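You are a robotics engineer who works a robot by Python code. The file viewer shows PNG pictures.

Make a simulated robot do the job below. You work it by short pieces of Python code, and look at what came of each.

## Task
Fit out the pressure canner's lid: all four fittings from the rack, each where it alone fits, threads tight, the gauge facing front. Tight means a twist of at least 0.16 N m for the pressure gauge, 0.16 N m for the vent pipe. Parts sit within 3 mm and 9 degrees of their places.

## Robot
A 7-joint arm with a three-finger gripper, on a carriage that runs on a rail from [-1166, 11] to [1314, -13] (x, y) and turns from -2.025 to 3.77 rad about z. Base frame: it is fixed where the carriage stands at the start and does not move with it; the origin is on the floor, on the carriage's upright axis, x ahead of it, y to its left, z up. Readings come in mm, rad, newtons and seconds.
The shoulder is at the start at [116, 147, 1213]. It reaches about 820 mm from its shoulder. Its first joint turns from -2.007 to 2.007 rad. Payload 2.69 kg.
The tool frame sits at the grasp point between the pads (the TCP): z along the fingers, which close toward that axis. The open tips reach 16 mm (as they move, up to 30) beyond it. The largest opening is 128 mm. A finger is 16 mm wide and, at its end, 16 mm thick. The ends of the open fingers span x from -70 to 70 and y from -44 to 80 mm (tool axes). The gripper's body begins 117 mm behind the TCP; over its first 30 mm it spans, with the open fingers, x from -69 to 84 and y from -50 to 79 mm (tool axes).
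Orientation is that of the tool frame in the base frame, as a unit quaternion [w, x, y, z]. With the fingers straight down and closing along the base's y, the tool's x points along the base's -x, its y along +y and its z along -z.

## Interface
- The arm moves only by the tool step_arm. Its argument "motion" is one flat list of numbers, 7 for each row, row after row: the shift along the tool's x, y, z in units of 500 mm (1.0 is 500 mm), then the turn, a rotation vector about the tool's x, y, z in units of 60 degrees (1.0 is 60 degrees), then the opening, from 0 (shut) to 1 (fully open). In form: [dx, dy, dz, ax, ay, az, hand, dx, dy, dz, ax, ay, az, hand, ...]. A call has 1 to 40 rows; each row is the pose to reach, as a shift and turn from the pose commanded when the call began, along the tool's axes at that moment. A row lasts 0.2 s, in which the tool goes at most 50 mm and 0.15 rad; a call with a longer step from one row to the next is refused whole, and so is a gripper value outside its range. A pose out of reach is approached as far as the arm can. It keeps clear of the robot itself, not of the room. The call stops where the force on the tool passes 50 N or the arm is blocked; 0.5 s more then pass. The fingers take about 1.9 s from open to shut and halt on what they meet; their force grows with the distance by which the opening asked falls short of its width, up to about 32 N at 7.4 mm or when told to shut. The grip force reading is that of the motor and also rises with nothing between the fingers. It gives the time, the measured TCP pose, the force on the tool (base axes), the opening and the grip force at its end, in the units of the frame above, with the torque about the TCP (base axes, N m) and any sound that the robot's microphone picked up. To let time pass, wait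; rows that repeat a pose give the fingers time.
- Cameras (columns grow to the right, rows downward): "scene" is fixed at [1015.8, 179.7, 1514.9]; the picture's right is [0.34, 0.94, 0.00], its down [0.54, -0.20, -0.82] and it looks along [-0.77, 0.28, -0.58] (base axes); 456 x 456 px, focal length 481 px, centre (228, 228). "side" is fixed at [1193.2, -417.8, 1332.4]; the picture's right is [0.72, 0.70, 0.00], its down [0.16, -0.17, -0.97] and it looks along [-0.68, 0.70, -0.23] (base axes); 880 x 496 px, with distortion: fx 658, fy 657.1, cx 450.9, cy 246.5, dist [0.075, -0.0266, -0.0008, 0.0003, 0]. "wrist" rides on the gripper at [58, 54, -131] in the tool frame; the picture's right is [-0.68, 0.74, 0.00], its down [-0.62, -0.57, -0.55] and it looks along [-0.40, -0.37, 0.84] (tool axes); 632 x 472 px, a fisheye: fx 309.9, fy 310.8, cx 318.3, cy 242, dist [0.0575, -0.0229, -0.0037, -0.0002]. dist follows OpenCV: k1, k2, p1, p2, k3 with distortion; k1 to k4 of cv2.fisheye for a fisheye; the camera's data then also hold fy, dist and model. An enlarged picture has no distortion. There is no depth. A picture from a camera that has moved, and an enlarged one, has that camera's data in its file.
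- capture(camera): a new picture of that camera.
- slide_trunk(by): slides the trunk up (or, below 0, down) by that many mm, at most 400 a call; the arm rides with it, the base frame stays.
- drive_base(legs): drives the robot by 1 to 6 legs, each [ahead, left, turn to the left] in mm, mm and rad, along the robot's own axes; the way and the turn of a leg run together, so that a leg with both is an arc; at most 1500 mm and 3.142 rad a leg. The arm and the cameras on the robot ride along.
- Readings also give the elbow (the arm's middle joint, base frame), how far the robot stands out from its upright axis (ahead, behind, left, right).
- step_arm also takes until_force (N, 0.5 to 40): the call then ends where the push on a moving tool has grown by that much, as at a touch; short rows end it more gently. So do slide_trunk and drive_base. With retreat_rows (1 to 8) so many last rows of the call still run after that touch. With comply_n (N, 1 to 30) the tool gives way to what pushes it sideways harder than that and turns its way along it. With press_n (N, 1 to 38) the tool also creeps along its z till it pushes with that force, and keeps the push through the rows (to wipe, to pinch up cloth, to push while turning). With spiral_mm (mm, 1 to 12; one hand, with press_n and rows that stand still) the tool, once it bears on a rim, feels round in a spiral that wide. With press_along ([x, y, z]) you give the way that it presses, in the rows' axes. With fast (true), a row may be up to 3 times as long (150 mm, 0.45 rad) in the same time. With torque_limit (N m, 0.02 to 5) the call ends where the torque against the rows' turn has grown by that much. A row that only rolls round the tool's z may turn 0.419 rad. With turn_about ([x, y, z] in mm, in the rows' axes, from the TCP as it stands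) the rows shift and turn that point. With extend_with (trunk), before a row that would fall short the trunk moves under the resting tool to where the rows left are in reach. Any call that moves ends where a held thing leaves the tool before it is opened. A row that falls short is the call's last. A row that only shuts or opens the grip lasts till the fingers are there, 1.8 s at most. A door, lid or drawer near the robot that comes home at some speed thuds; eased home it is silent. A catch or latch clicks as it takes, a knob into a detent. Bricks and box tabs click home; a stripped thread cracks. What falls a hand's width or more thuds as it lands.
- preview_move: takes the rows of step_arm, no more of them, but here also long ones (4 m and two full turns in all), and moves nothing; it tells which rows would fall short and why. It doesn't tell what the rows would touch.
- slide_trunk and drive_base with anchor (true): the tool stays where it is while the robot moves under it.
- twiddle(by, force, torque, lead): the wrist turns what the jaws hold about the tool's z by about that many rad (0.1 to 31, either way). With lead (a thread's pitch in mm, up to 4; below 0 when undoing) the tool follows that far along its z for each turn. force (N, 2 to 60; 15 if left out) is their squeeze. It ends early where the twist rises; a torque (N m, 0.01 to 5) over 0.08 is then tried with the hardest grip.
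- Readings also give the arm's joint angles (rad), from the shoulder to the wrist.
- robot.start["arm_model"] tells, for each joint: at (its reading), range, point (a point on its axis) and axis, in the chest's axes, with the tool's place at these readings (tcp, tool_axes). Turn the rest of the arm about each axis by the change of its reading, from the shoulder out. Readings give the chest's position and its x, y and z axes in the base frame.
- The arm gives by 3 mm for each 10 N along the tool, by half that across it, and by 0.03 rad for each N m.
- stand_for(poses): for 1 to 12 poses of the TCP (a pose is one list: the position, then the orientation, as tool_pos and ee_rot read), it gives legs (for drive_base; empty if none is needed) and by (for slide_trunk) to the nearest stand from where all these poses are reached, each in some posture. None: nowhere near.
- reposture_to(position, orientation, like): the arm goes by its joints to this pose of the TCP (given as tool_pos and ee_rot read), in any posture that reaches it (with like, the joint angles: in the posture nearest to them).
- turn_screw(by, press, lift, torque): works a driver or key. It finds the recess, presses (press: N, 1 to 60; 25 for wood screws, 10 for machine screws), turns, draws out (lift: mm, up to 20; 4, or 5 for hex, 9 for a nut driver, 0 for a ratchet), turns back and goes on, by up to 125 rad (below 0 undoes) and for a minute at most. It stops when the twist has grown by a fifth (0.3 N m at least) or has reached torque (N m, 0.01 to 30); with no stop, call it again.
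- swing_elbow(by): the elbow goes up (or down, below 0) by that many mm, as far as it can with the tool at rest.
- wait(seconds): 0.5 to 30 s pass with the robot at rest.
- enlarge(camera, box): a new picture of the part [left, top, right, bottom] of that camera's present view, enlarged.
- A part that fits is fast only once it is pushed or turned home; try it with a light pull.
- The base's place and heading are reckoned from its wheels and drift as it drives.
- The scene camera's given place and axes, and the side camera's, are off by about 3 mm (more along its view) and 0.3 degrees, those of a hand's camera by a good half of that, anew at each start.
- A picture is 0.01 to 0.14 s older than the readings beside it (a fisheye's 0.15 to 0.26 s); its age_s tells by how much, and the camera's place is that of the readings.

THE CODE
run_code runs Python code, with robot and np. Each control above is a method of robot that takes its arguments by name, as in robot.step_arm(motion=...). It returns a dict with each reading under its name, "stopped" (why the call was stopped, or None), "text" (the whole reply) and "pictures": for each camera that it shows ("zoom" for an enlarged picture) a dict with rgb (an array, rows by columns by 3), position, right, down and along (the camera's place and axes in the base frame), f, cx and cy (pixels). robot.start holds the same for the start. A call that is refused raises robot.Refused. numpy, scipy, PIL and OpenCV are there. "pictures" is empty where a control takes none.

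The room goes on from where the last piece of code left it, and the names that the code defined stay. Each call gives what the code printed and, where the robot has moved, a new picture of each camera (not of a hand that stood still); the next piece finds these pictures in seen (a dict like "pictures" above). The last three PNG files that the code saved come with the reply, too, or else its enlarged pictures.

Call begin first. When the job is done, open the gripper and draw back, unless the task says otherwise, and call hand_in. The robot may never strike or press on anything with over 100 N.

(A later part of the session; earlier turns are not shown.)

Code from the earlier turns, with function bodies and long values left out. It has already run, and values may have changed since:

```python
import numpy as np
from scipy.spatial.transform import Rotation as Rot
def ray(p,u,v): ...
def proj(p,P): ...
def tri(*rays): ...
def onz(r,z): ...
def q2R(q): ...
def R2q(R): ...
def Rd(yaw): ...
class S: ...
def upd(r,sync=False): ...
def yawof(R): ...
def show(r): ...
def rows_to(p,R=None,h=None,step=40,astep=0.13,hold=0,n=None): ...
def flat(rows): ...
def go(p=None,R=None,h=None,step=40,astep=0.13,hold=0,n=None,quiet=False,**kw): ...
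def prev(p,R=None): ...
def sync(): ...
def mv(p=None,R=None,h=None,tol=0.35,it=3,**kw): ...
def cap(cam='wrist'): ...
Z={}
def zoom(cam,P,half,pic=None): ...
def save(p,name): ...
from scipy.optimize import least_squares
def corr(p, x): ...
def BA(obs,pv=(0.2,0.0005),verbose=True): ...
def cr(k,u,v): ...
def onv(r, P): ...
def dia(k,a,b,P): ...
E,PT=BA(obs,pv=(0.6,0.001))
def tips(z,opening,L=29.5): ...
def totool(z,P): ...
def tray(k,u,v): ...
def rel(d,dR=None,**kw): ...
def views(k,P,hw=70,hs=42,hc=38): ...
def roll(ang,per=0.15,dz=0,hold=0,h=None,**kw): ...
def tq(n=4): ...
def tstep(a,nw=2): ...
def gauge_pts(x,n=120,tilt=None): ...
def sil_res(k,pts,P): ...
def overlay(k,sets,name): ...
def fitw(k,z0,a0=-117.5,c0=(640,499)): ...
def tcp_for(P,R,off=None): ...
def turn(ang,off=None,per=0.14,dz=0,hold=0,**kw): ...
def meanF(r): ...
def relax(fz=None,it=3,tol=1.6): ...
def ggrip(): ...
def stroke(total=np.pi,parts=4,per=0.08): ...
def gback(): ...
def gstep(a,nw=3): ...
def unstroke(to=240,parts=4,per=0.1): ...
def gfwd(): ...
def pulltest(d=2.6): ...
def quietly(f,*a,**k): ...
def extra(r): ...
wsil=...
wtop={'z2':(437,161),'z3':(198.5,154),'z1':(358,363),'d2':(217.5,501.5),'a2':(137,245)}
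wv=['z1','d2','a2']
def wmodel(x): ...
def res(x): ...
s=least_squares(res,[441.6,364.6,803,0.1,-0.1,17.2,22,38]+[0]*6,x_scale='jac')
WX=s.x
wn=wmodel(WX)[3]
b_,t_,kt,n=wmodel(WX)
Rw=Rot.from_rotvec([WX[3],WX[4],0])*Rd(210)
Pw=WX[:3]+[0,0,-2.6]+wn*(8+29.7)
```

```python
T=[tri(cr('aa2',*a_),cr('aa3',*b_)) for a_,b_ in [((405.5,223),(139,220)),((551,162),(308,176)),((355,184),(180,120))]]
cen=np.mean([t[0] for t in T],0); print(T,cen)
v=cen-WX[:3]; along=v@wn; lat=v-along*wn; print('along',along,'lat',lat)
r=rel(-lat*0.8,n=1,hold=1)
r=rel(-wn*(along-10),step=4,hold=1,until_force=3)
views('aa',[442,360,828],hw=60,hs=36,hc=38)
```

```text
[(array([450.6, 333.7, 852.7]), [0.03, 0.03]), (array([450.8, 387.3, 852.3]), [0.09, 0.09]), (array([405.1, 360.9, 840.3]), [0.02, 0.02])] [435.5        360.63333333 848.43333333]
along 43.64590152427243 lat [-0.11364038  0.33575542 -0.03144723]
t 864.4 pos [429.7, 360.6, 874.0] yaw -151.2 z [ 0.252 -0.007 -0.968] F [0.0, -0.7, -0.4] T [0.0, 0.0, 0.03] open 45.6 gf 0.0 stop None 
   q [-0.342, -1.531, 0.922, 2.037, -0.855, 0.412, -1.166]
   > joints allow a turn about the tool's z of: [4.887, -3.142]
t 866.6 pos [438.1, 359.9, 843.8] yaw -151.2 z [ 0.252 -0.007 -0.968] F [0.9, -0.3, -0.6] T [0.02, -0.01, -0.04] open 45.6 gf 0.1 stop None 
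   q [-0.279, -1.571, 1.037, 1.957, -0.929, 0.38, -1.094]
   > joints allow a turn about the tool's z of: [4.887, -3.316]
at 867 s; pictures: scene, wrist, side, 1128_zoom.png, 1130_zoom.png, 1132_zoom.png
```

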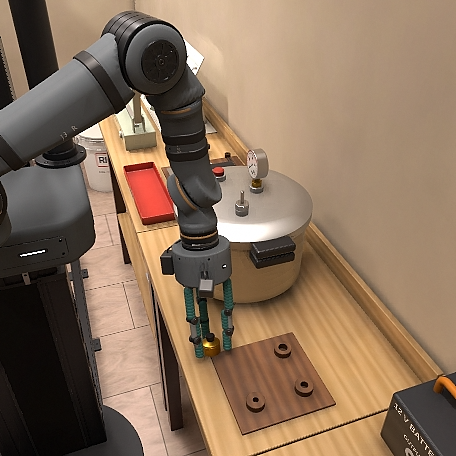

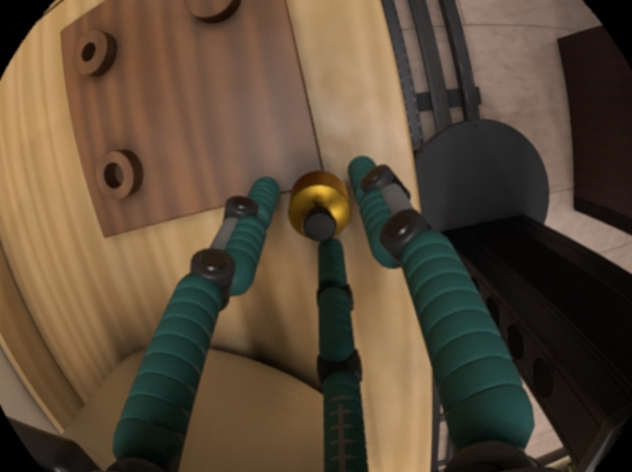

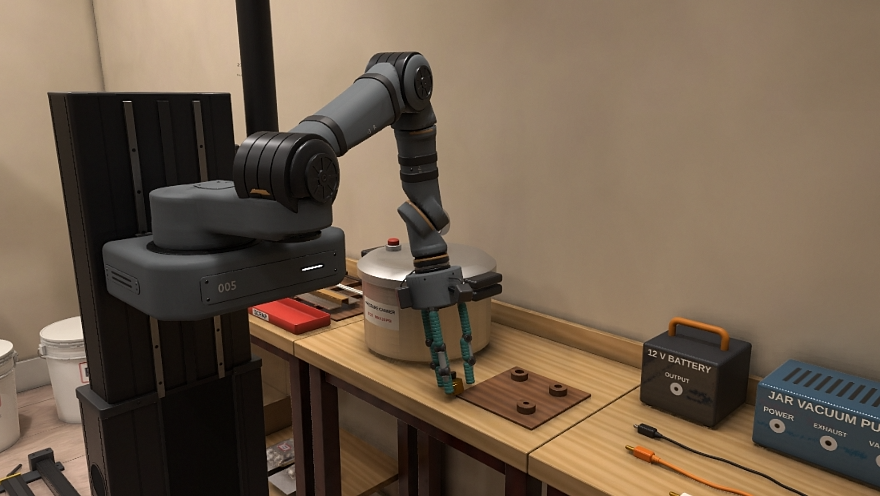

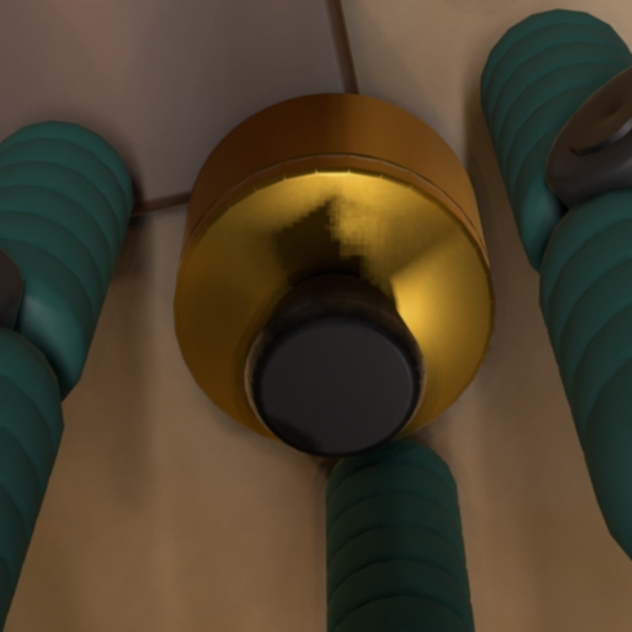

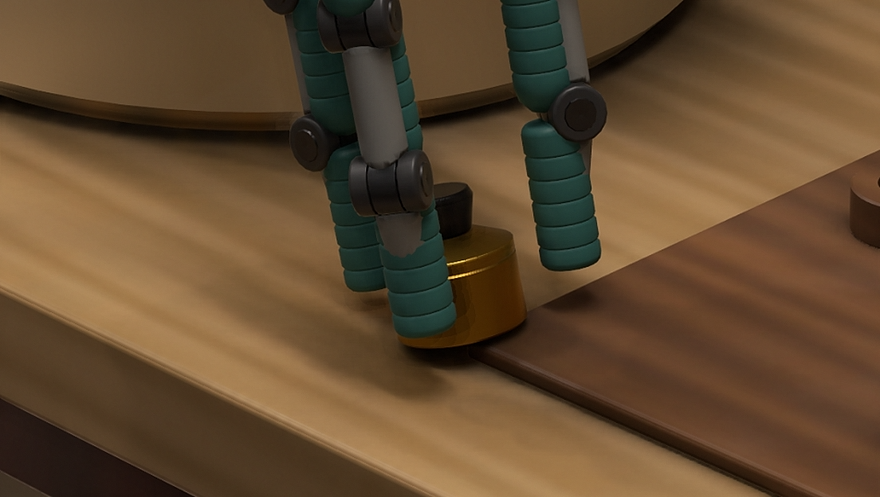

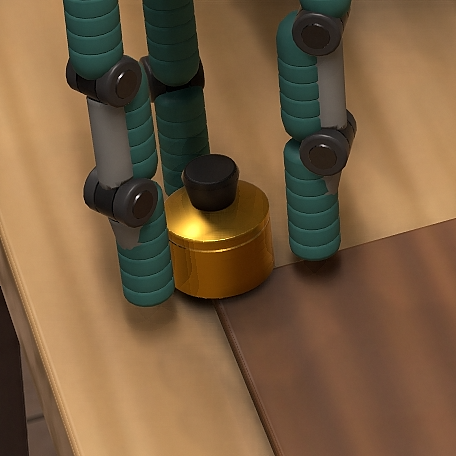

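```python
t1=tri(cr('aa2',424.5,324),cr('aa3',149,289)); t2=tri(cr('aa2',570.5,258.5),cr('aa3',315,246)); print(t1,t2)
mid=(t1[0]+t2[0])/2; cen=mid+Rw.apply(30.8/2*np.array([np.cos(np.radians(210)),np.sin(np.radians(210)),0]))
v=cen-WX[:3]; along=v@wn; lat=v-along*wn; print('along',along,'lat',lat)
if np.linalg.norm(lat)<3:
    r=rel(-lat*0.7-wn*max(0,along-8),n=2,hold=1,until_force=3)
    r=go(h=31/128,hold=2)
    r=go(h=0,hold=2)
    if r['opening']>29: r=rel(wn*40,step=8,hold=2)
views('aa',np.array(r['tool_pos'])-wn*18,hw=60,hs=36,hc=38)
```

```text
(array([459.4, 333.1, 821. ]), [0.13, 0.13]) (array([460.4, 386.1, 820.9]), [0.41, 0.41])
along 10.919560252237511 lat [ 1.17691818 -0.51738446  0.3077761 ]
t 867.4 pos [439.0, 361.2, 839.4] yaw -151.2 z [ 0.252 -0.007 -0.968] F [0.0, 0.5, -0.5] T [-0.01, -0.01, 0.03] open 45.6 gf 0.0 stop None 
   q [-0.278, -1.571, 1.049, 1.946, -0.934, 0.379, -1.089]
   > joints allow a turn about the tool's z of: [4.887, -3.142]
t 868.6 pos [438.8, 361.3, 839.4] yaw -151.0 z [ 0.25  -0.005 -0.968] F [0.3, 0.9, -0.1] T [-0.02, -0.02, 0.05] open 33.5 gf 9.2 stop None 
   q [-0.278, -1.573, 1.049, 1.946, -0.935, 0.379, -1.089]
   > mean force: [-0.18, 0.16, 0.09]
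   > joints allow a turn about the tool's z of: [4.887, -3.142]
t 869.6 pos [438.7, 361.3, 839.4] yaw -150.9 z [ 0.25  -0.007 -0.968] F [-0.6, -1.0, -0.4] T [0.0, 0.02, -0.03] open 33.5 gf 30.8 stop None 
   q [-0.278, -1.573, 1.049, 1.946, -0.935, 0.379, -1.089]
   > mean force: [-0.07, 0.06, 0.0]
   > joints allow a turn about the tool's z of: [4.887, -3.142]
t 871.1 pos [428.6, 360.9, 877.5] yaw -150.9 z [ 0.25  -0.007 -0.968] F [0.4, -1.0, -2.6] T [0.04, 0.02, 0.0] open 33.5 gf 30.8 stop None 
   q [-0.361, -1.517, 0.908, 2.049, -0.846, 0.415, -1.173]
   > mean force: [-0.38, 0.06, -1.08]
   > joints allow a turn about the tool's z of: [4.887, -3.142]
at 871 s; pictures: scene, wrist, side, 1139_zoom.png, 1141_zoom.png, 1143_zoom.png
```

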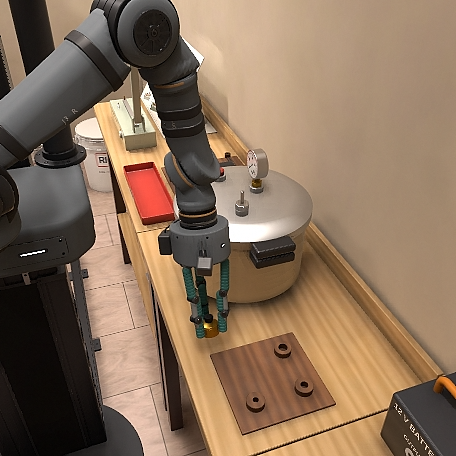

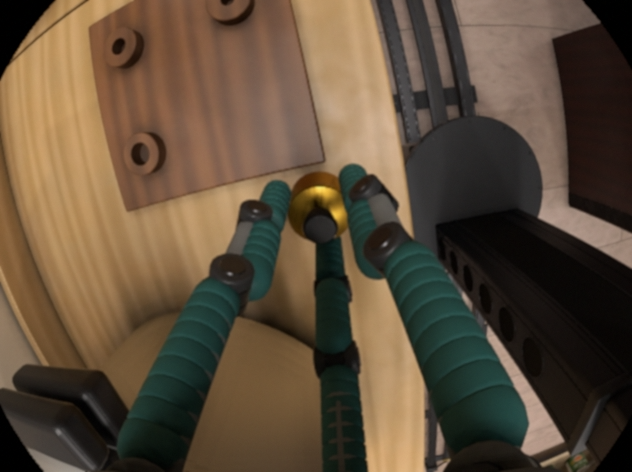

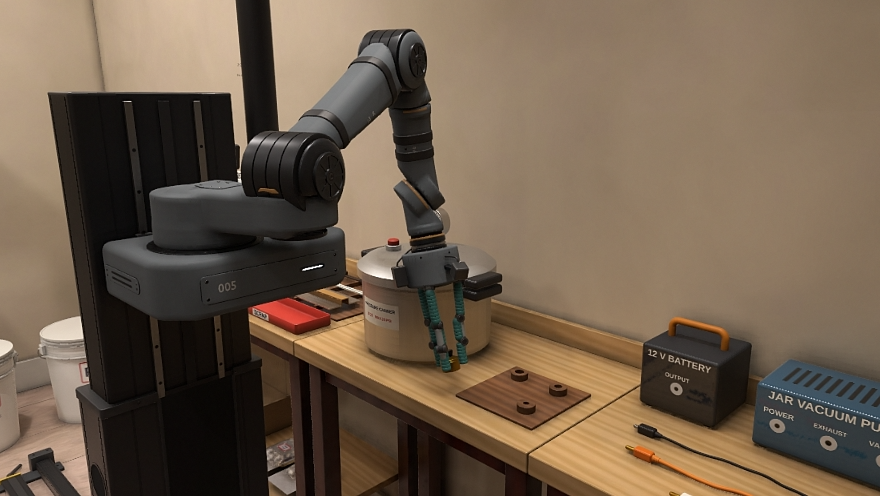

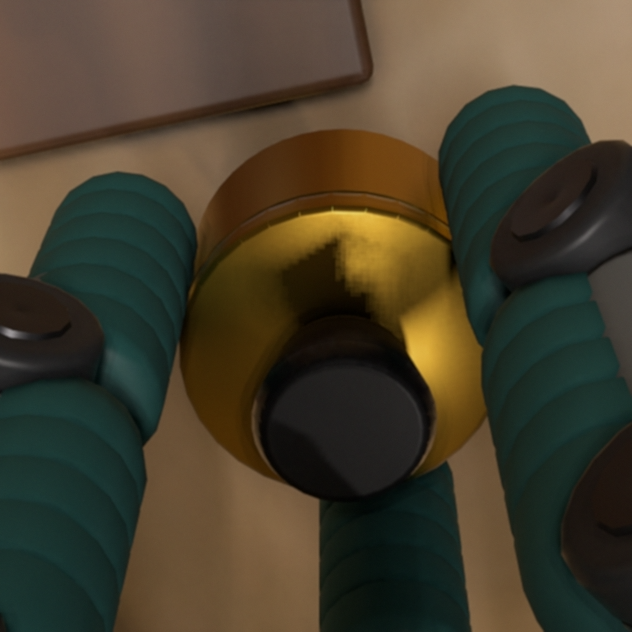

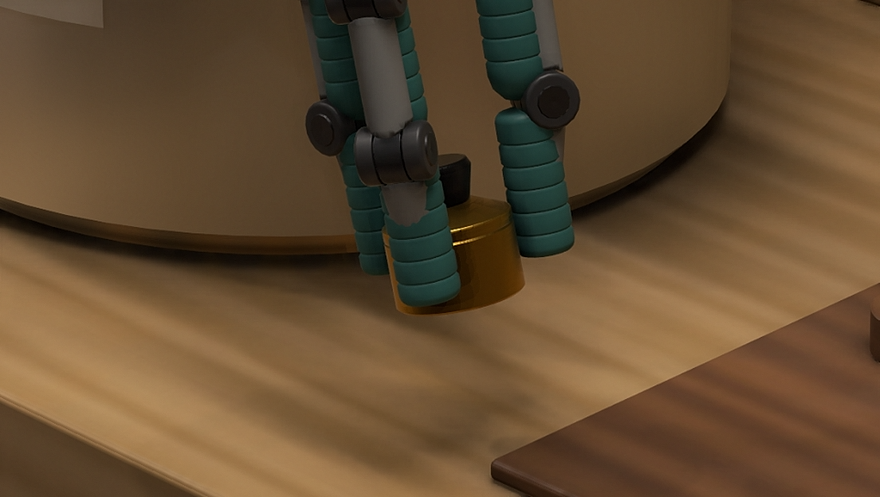

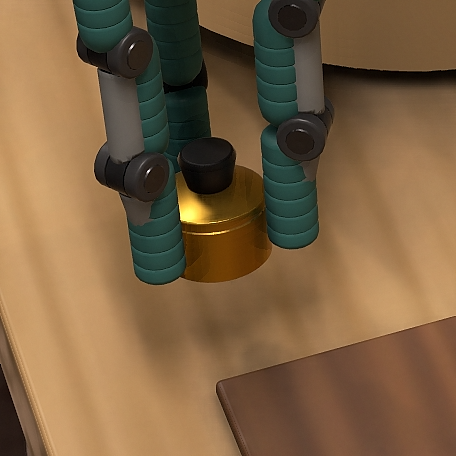

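```python
r=go([440,365,980],Rd(200),step=20,quiet=True)
r=go([440,390,1140],Rd(170),step=25,quiet=True)
r=go([295.5,475,1140],Rd(170),step=25,quiet=True,hold=1)
sync()
r=go([295.5,475.3,1091],Rd(170),step=10,hold=2)
views('bb',[295.2,475,1055],hw=60,hs=28,hc=38)
```

```text
t 878.2 pos [295.1, 474.4, 1091.7] yaw 169.8 z [ 0.     0.002 -1.   ] F [0.2, -0.2, -1.7] T [0.0, -0.02, -0.02] open 33.5 gf 30.5 stop None 
   q [-0.939, -0.929, 0.435, 1.717, -0.316, 1.159, -1.415]
   > mean force: [-0.02, 0.11, -1.96]
   > joints allow a turn about the tool's z of: [4.538, -1.571]
at 878 s; pictures: scene, wrist, side, 1150_zoom.png, 1152_zoom.png, 1154_zoom.png
```

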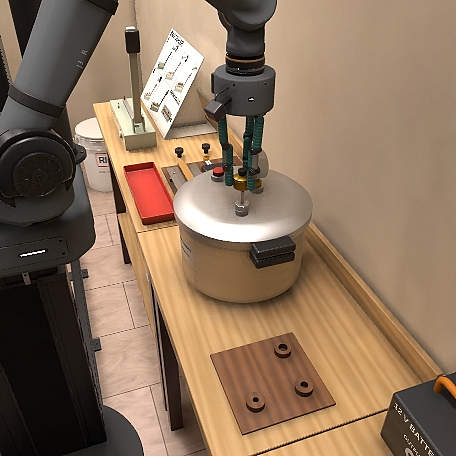

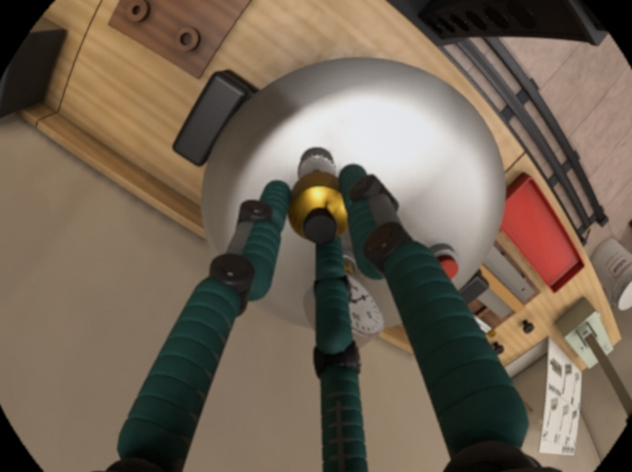

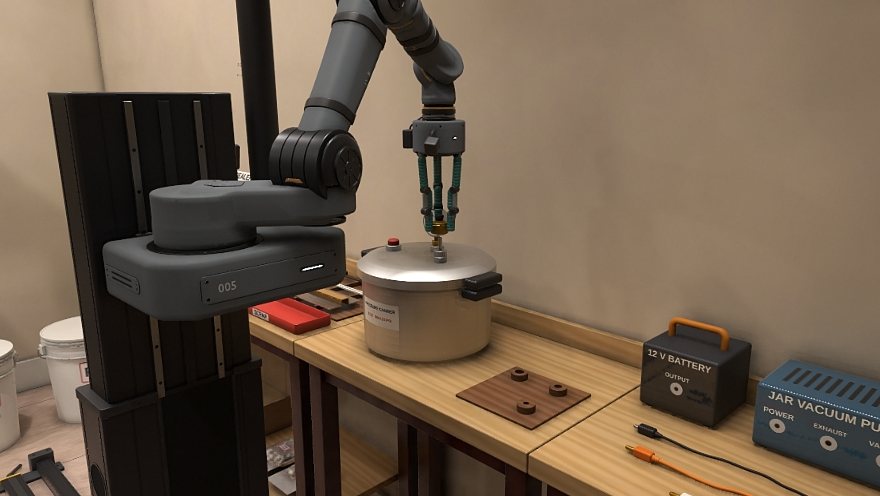

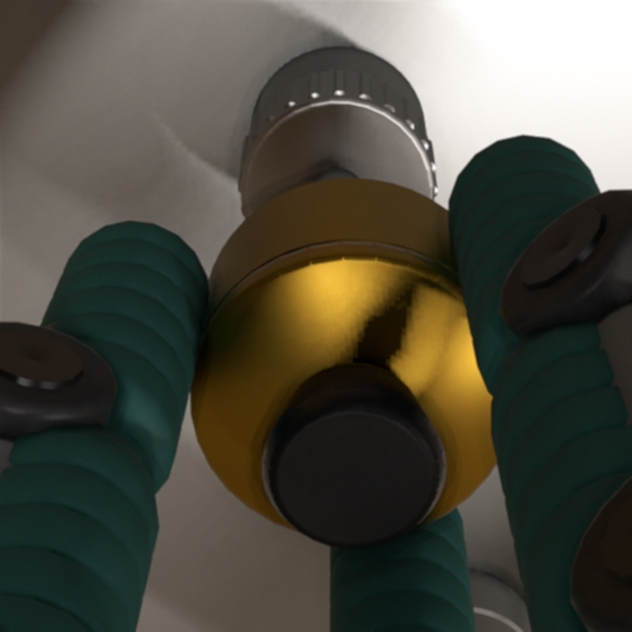

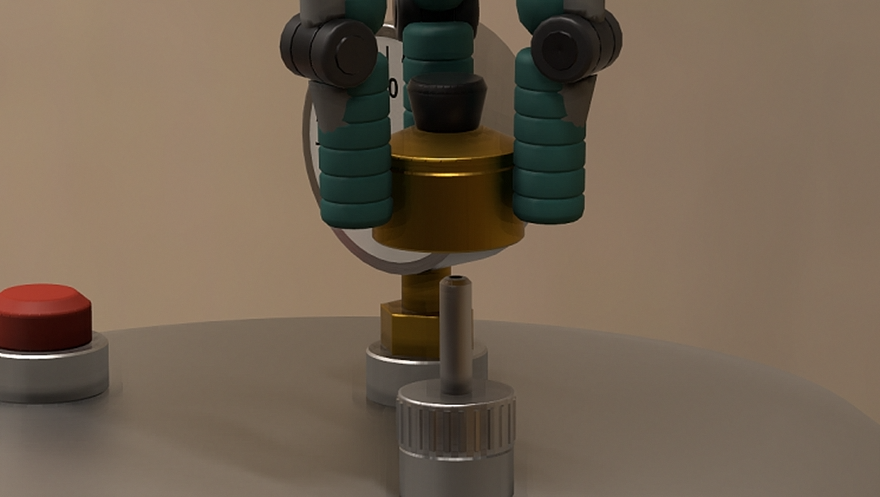

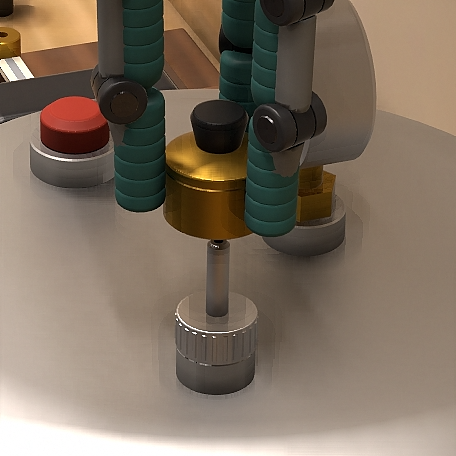

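```python
wb=tri(cr('bb2',448.3,235),cr('bb3',214.5,208)); wk=tri(cr('bb2',448,82),cr('bb3',218.5,113)); pp=tri(cr('bb2',455.5,279),cr('bb3',218,243))
print(wb,wk,pp)
print('wrist knob',onz(cr('bb1',355,477),wk[0][2]-2.6),'knurl',onz(cr('bb1',339,191),1019.5-2.6))
d=pp[0]-wb[0]
r=rel([d[0],d[1],d[2]+2.5],n=3,hold=2)
views('bb',[295.2,475,1050],hw=60,hs=28,hc=38)
```

```text
(array([ 291.8,  475.2, 1055.3]), [0.84, 0.84]) (array([ 292.1,  475.3, 1089.6]), [0.43, 0.43]) (array([ 295.2,  474.8, 1045.3]), [0.03, 0.03])
wrist knob [ 291.50084802  475.65783624 1087.        ] knurl [ 294.56063763  474.60313421 1016.9       ]
t 879.3 pos [296.9, 476.0, 1082.9] yaw 169.8 z [-0.002  0.002 -1.   ] F [0.4, 0.2, -1.9] T [0.01, -0.02, 0.02] open 33.5 gf 30.4 stop None 
   q [-0.93, -0.934, 0.447, 1.73, -0.307, 1.129, -1.41]
   > mean force: [-0.15, 0.09, -1.44]
   > joints allow a turn about the tool's z of: [4.538, -1.571]
at 879 s; pictures: scene, wrist, side, 1158_zoom.png, 1160_zoom.png, 1162_zoom.png
```

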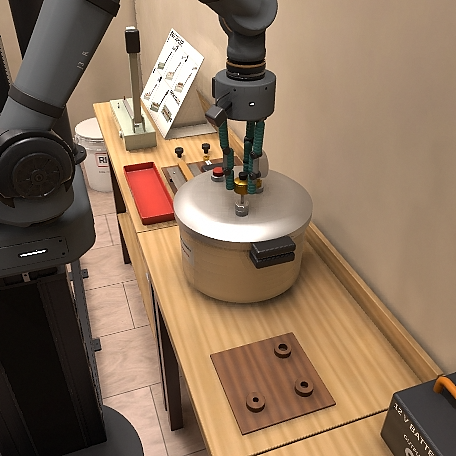

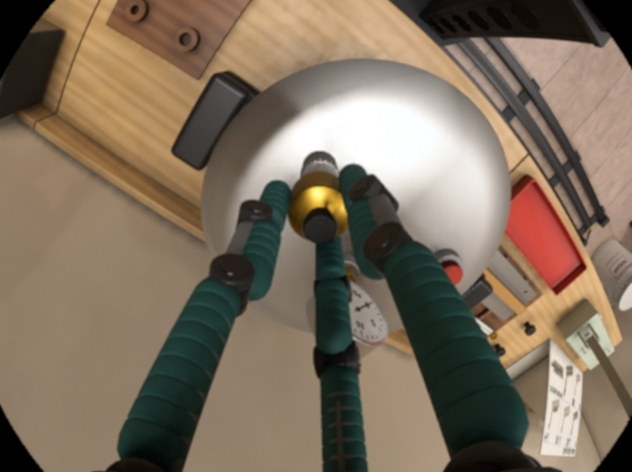

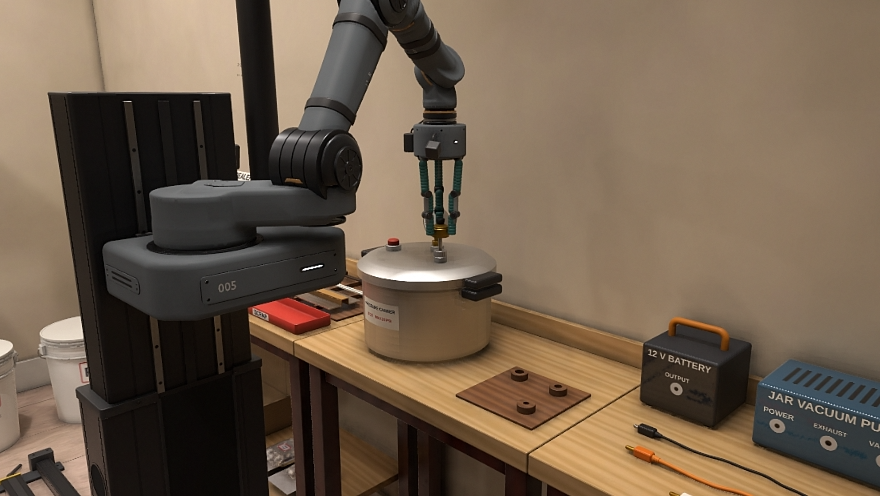

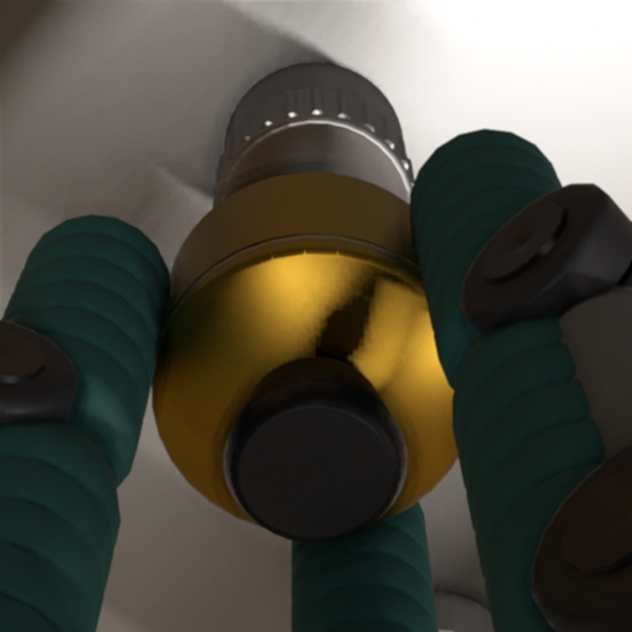

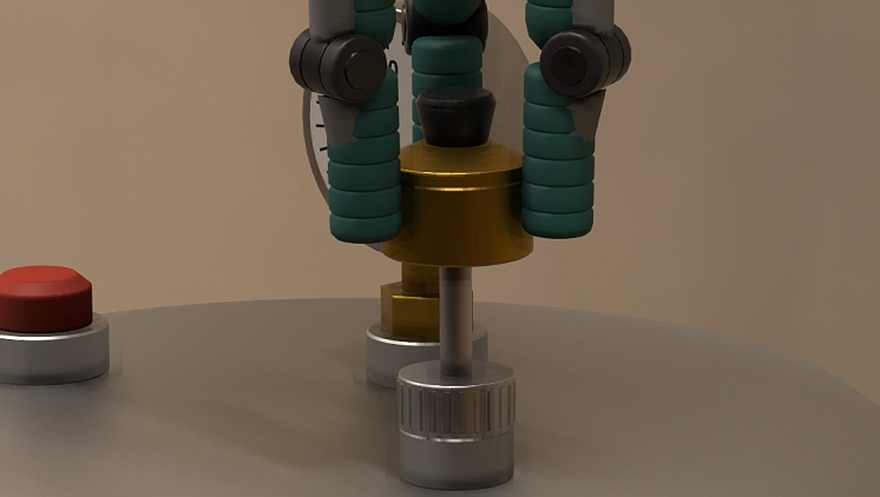

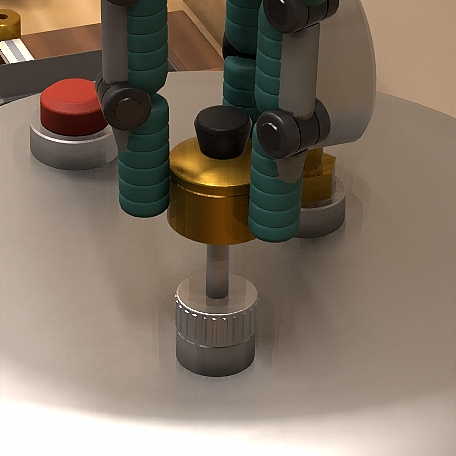

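```python
r=rel([-0.3,-0.2,-28],n=28,until_force=4)
r=robot.wait(seconds=0.5); upd(r); show(r)
views('bb',[295.2,475,1042],hw=60,hs=28,hc=38)
```

```text
t 884.4 pos [295.4, 474.4, 1064.2] yaw 169.8 z [-0.002  0.002 -1.   ] F [-0.7, -1.2, 0.7] T [0.02, 0.02, 0.02] open 33.5 gf 30.2 stop stopped in row 23: the force on the tool changed by as much as was asked; the commanded pose now lies on the row's line, as far along as the tool got 
   q [-0.916, -0.951, 0.483, 1.761, -0.281, 1.049, -1.381]
   > joints allow a turn about the tool's z of: [4.538, -1.571]
   > stopped in row 23: the force on the tool changed by as much as was asked; the commanded pose now lies on the row's line, as far along as the tool got
t 884.9 pos [295.4, 474.4, 1064.2] yaw 169.8 z [-0.002  0.002 -1.   ] F [0.5, -0.3, -0.7] T [-0.03, 0.01, 0.01] open 33.5 gf 30.1 stop None 
   q [-0.916, -0.951, 0.483, 1.761, -0.281, 1.049, -1.381]
   > mean force: [0.52, -0.09, 0.07]
at 885 s; pictures: scene, wrist, side, 1167_zoom.png, 1169_zoom.png, 1171_zoom.png
```

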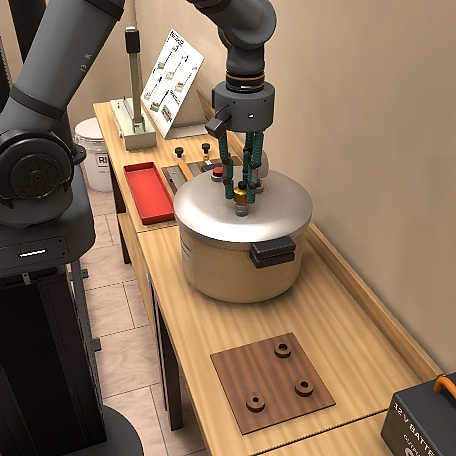

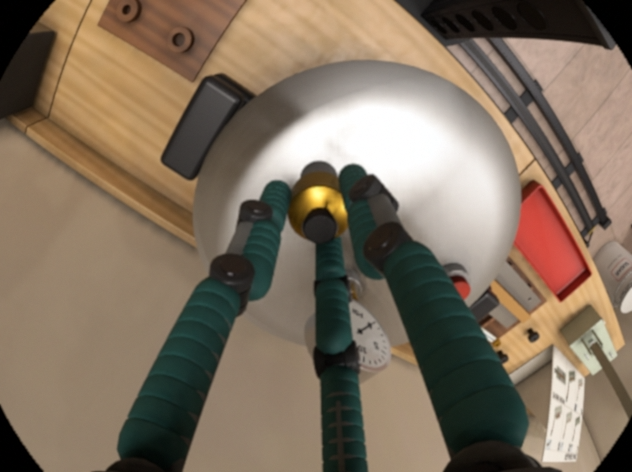

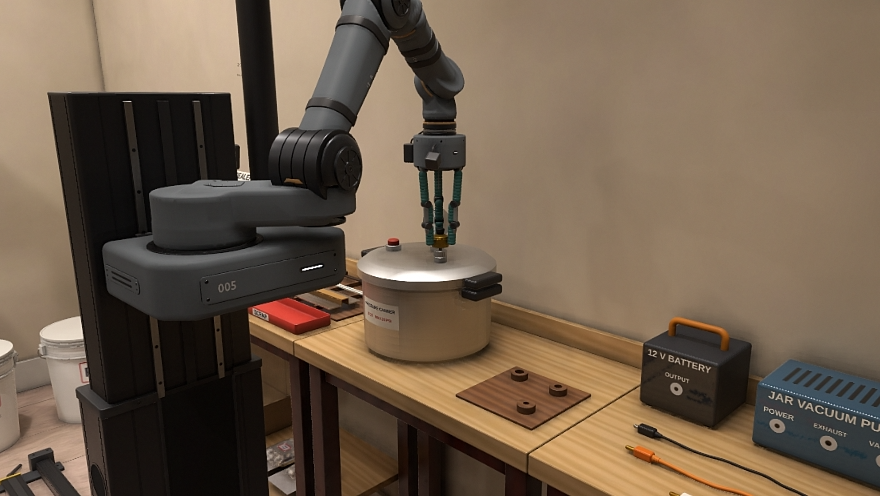

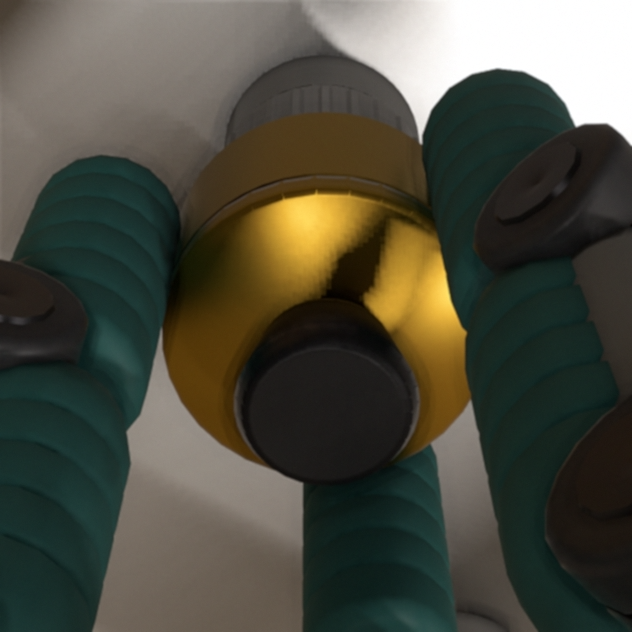

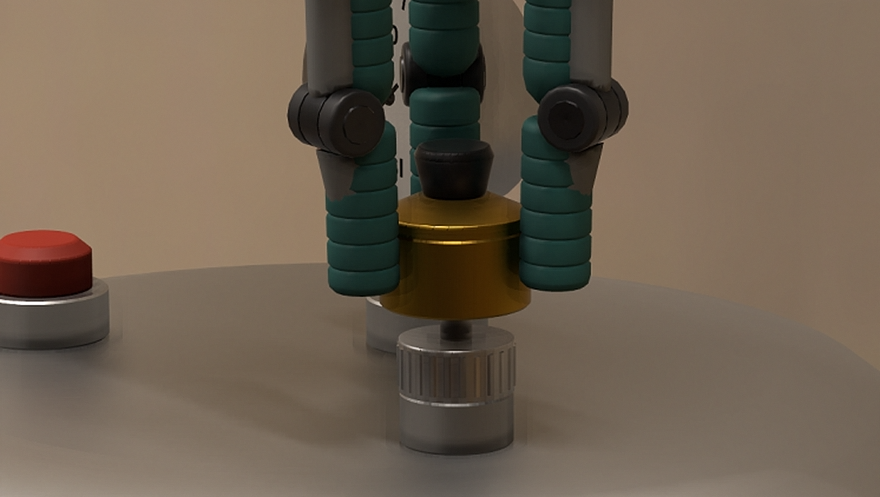

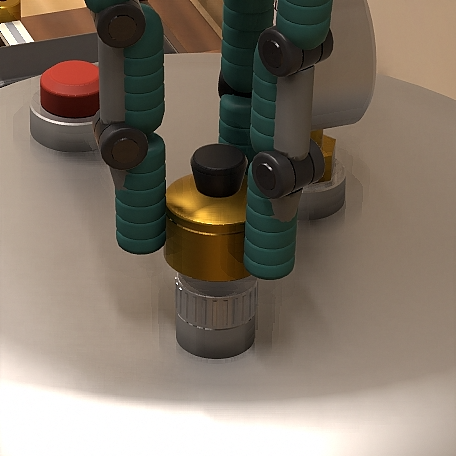

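```python
for i in range(8):
    r=rel([0,0,-1],n=1,hold=3,quiet=True); F=meanF(r)
    print(r['tool_pos'],F,r['wrist_torque'],r['opening'],extra(r))
    if F[2]>11 or r['stopped']: break
Z['n0']=zoom('side',[295.2,475,1042],28); Z['n0']['cam']='side'
```

```text
[295.4, 474.4, 1064.2] [ 0.04 -0.24  0.3 ] [-0.02, -0.02, -0.03] 33.5 []
[295.4, 474.4, 1064.2] [ 0.06 -0.1   2.61] [-0.07, -0.03, -0.02] 33.5 []
[295.3, 474.4, 1064.2] [0.49 0.   5.01] [0.01, -0.02, 0.02] 33.5 []
[295.3, 474.4, 1064.1] [0.67 0.   7.47] [0.0, 0.03, -0.02] 33.5 []
[295.3, 474.4, 1064.1] [ 0.7  -0.63  9.62] [0.0, 0.0, 0.0] 33.5 []
[295.2, 474.4, 1064.1] [ 0.94 -0.69 12.14] [-0.05, 0.0, -0.02] 33.5 []
at 890 s; pictures: scene, wrist, side, 1180_zoom.png
```

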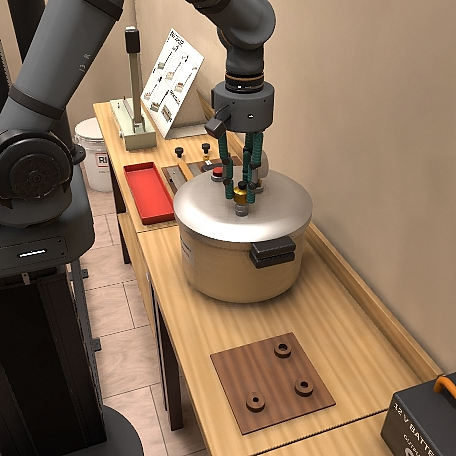

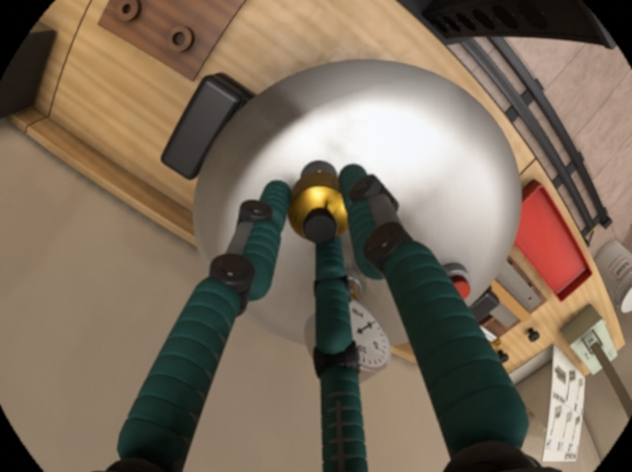

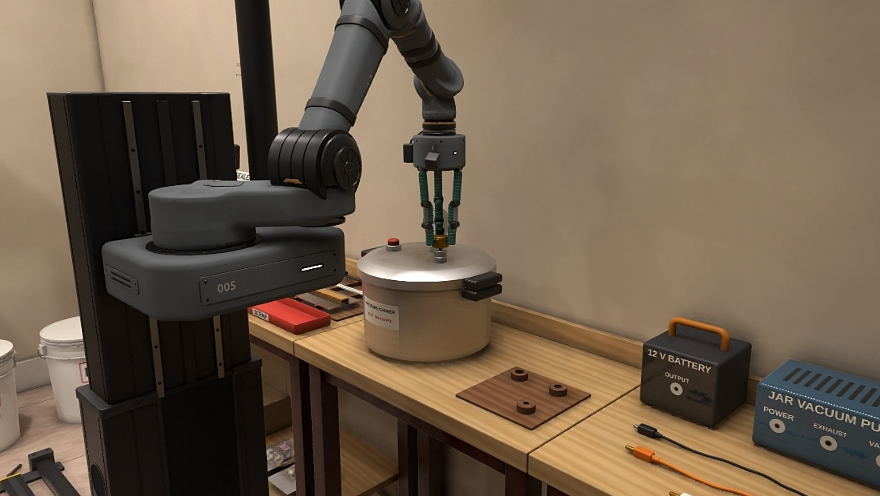

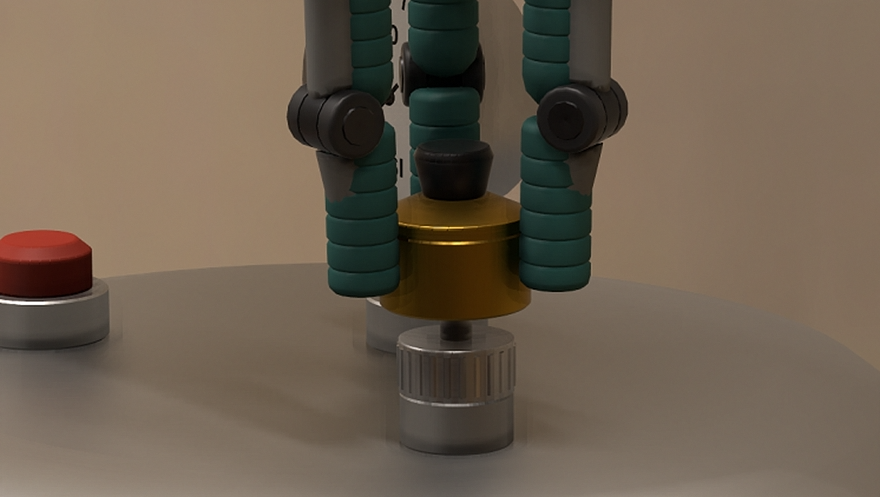

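```python
r=rel([0,0,4.5],n=3,hold=2)
r=go(h=48/128,hold=3)
r=rel([0,0,60],step=8,quiet=True)
r=rel([0,0,60],step=20,quiet=True)
sync()
r=go([250,490,1190],Rd(150),h=1.0,step=20,hold=3)
Z['cc1']=zoom('wrist',[224,495,1040],105)
Z['cc2']=zoom('side',[224,495,1035],42); Z['cc2']['cam']='side'
Z['cc3']=zoom('scene',[224,495,1035],48); Z['cc3']['cam']='scene'
```

```text
t 891.3 pos [295.2, 474.5, 1064.2] yaw 169.9 z [-0.002  0.002 -1.   ] F [-0.4, -0.2, 0.0] T [0.02, 0.01, 0.0] open 33.5 gf 30.0 stop None 
   q [-0.916, -0.951, 0.483, 1.759, -0.281, 1.049, -1.381]
   > mean force: [0.0, 0.19, 0.88]
   > joints allow a turn about the tool's z of: [4.538, -1.571]
t 892.7 pos [296.0, 474.1, 1062.1] yaw 169.9 z [-0.002  0.002 -1.   ] F [0.2, 0.2, 0.7] T [-0.01, -0.01, 0.0] open 47.5 gf 0.2 stop None 
   q [-0.915, -0.953, 0.485, 1.761, -0.279, 1.045, -1.379]
   > mean force: [-0.02, -0.11, -0.02]
   > joints allow a turn about the tool's z of: [4.538, -1.571]
t 897.2 pos [251.4, 491.1, 1191.6] yaw 150.3 z [ 0.004 -0.009 -1.   ] F [0.9, 0.3, 1.0] T [0.04, 0.05, 0.0] open 128.0 gf 0.1 stop None 
   q [-1.141, -0.766, 0.379, 1.363, -0.515, 1.689, -1.229]
   > mean force: [0.03, 0.07, 0.05]
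   > joints allow a turn about the tool's z of: [4.363, -1.745]
at 897 s; pictures: scene, wrist, side, 1188_zoom.png, 1190_zoom.png, 1192_zoom.png
```

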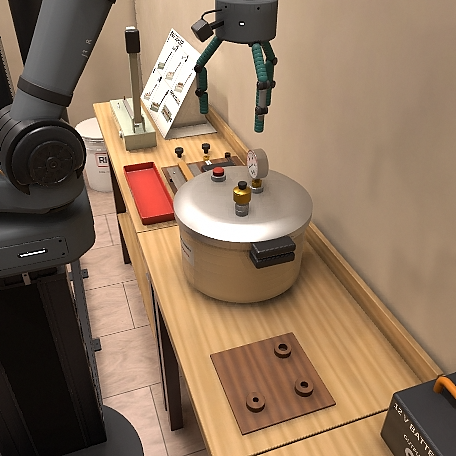

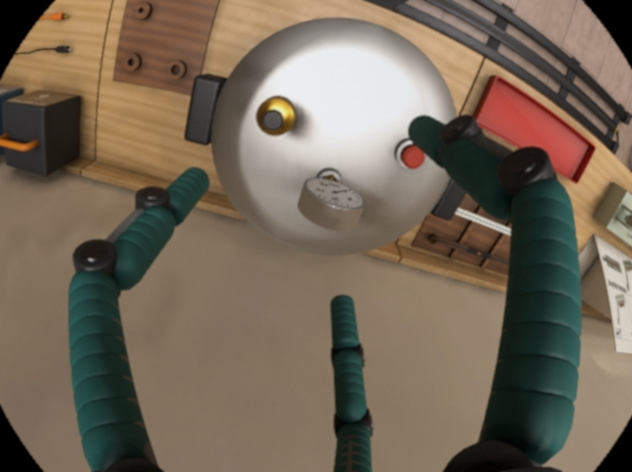

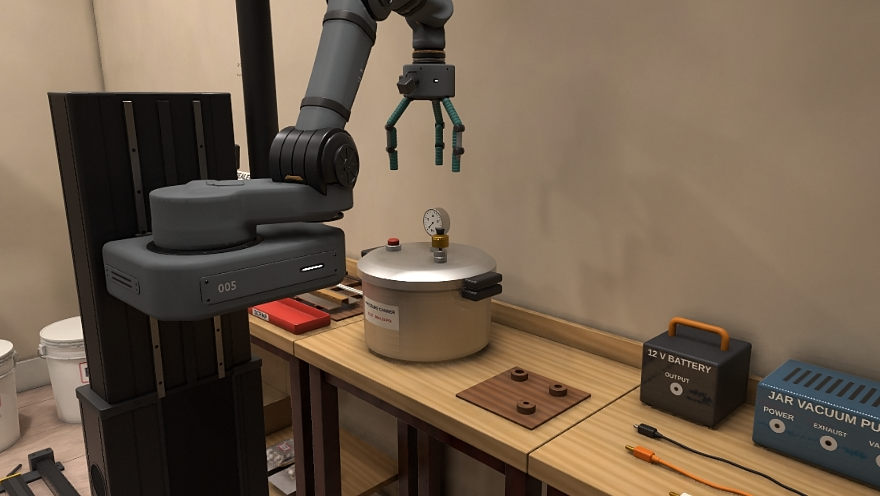

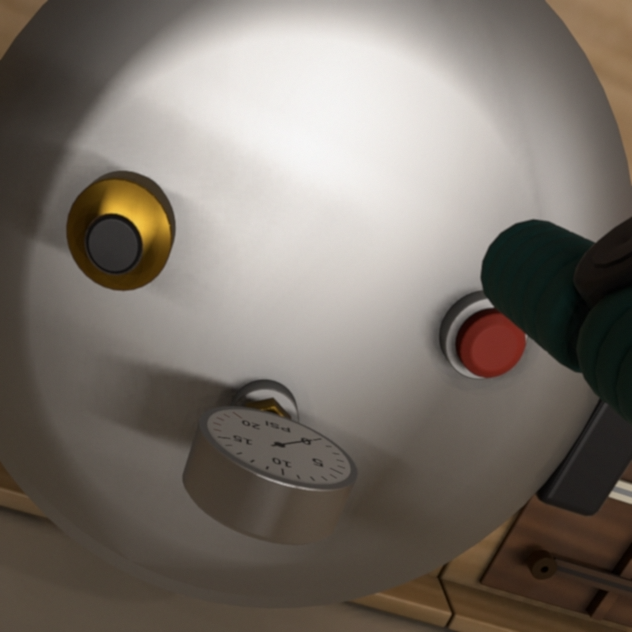

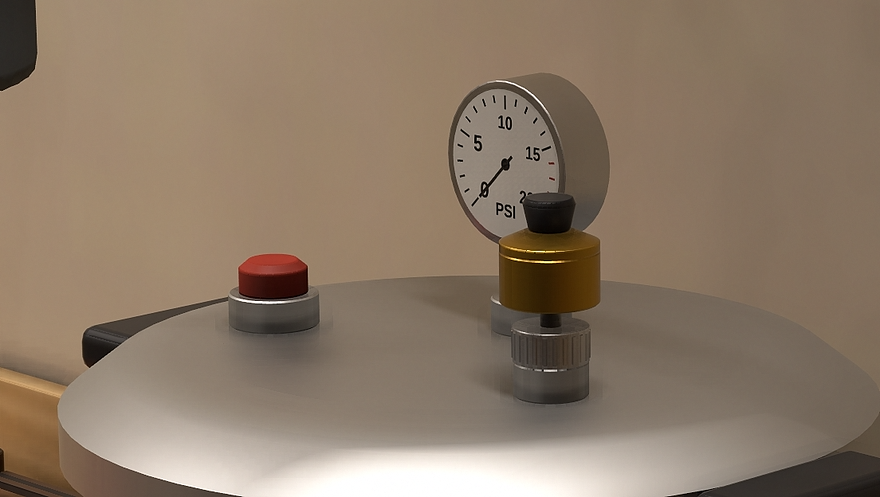

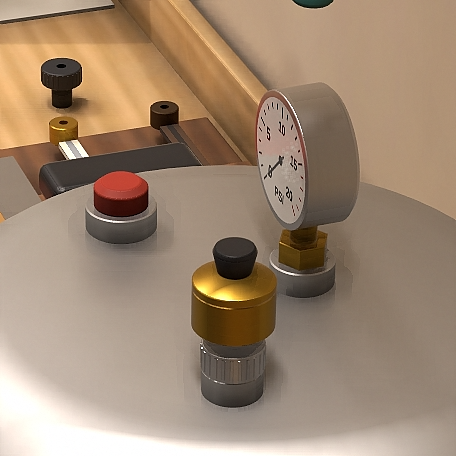

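```python
hb=tri(cr('cc2',505.5,164.5),cr('cc3',281,160),cr('cc1',279,445)); print('hub',hb)
# dial heading from the two ends of its horizontal diameter (wrist view from above)
pl=onz(cr('w1',319,228),1059-2.6);pr=onz(cr('w1',454,381),1059-2.6)
def resg(x):
    f_,b_,hc=gauge_pts([x[0],x[1],x[2],x[3],30,24]); out=[]
    for k,pts in {'cc2':[(448,155),(460,105),(495,80),(540,72),(590,98),(610,165),(465,215)],'cc3':[(256,140),(262,98),(315,82),(346,105),(359,170),(350,212),(280,215),(262,180)]}.items():
        f2,b2,_=gauge_pts([x[0],x[1],x[2],x[3],28,24]); n_=(f_-b_)[0]/24
        out+=list(sil_res(k,pts,np.r_[f_-0.7*n_,b_+2*n_,b2,f2]))
    out+=list(proj(corr(Z['cc2'],E),hc)[0]-[505.5,164.5])+list(proj(corr(Z['cc3'],E),hc)[0]-[281,160])
    return out
s=least_squares(resg,[224,536,1059,-90]); print('gauge',s.x.round(1),np.abs(s.fun).max().round(1))
pg=tri(cr('cc2',273,261),cr('cc3',121,180))[0]; wk=tri(cr('cc2',549.5,198),cr('cc3',235,247))[0]; print('plug',pg,'weight knob',wk,'port line',np.degrees(np.arctan2(*(wk-pg)[1::-1])))
# label edges on the pot wall
def oncyl(r,c,R):
    o,d=r; o2=o[:2]-c; a=d[:2]@d[:2]; b=2*o2@d[:2]; cc=o2@o2-R*R; t=(-b-np.sqrt(b*b-4*a*cc))/(2*a); p=o+t*d; return np.degrees(np.arctan2(p[1]-c[1],p[0]-c[0]))
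sp2=corr(dict(cap('side'),cam='side'),E)
for R_ in (132,136): print('label edges',R_,oncyl(ray(sp2,399,318),np.array([223.5,505]),R_),oncyl(ray(sp2,365,308),np.array([223.5,505]),R_))
r=go([380,330,1200],Rd(120),step=25,hold=2)
r=robot.wait(seconds=3); upd(r)
Z['dd2']=zoom('side',[224,495,970],75)
```

```text
hub (array([ 223.6,  524.6, 1057.3]), [0.75, 0.64, 1.3])
gauge [ 222.5  536.8 1056.9  -89.5] 3.2
plug [ 150.1  477.6 1017.9] weight knob [ 294.4  475.1 1063.2] port line -0.9925510738673681
label edges 132 -67.77026549964066 -119.37256425455304
label edges 136 -66.92421316013794 -111.64409210984827
t 899.8 pos [381.9, 330.8, 1202.2] yaw 120.3 z [ 0.002 -0.001 -1.   ] F [0.0, -0.7, 0.6] T [0.0, 0.0, -0.03] open 128.0 gf 0.0 stop None 
   q [-0.803, -0.929, -0.155, 2.004, -0.454, 1.541, -0.82]
   > mean force: [0.12, -0.53, 0.04]
   > joints allow a turn about the tool's z of: [4.363, -2.269]
at 903 s; pictures: scene, wrist, side, 1198_zoom.png
```

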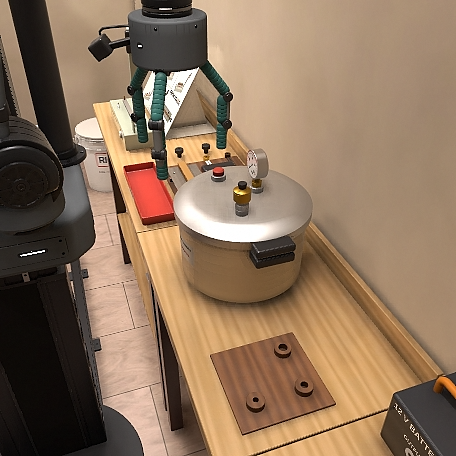

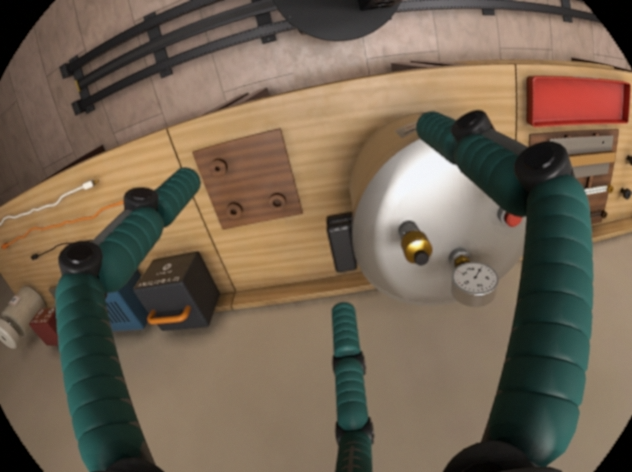

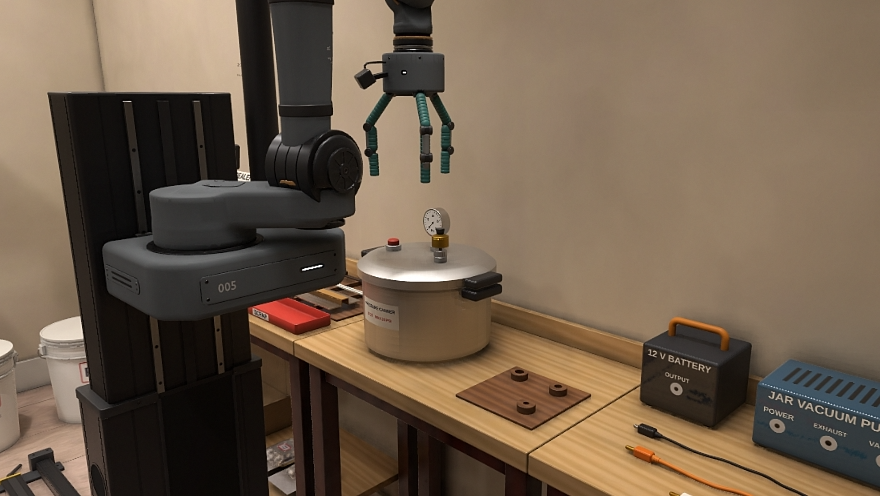

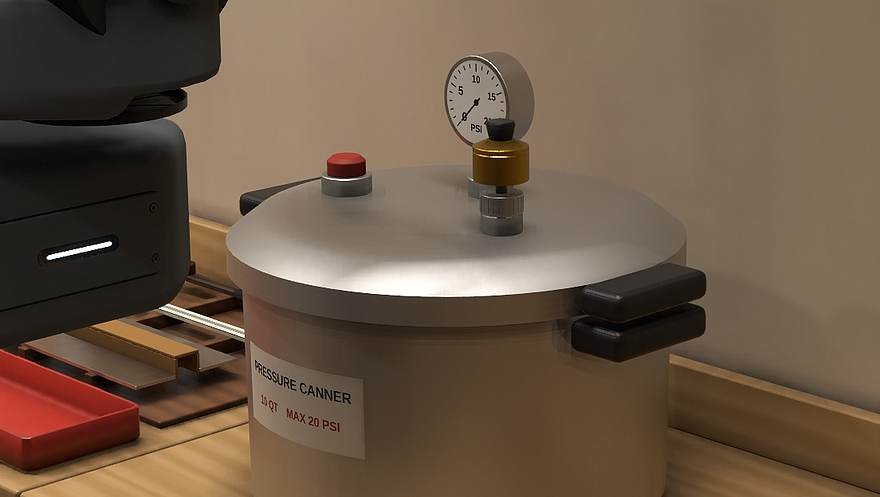

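Request:
hand_in()

```text
Handed in.
```

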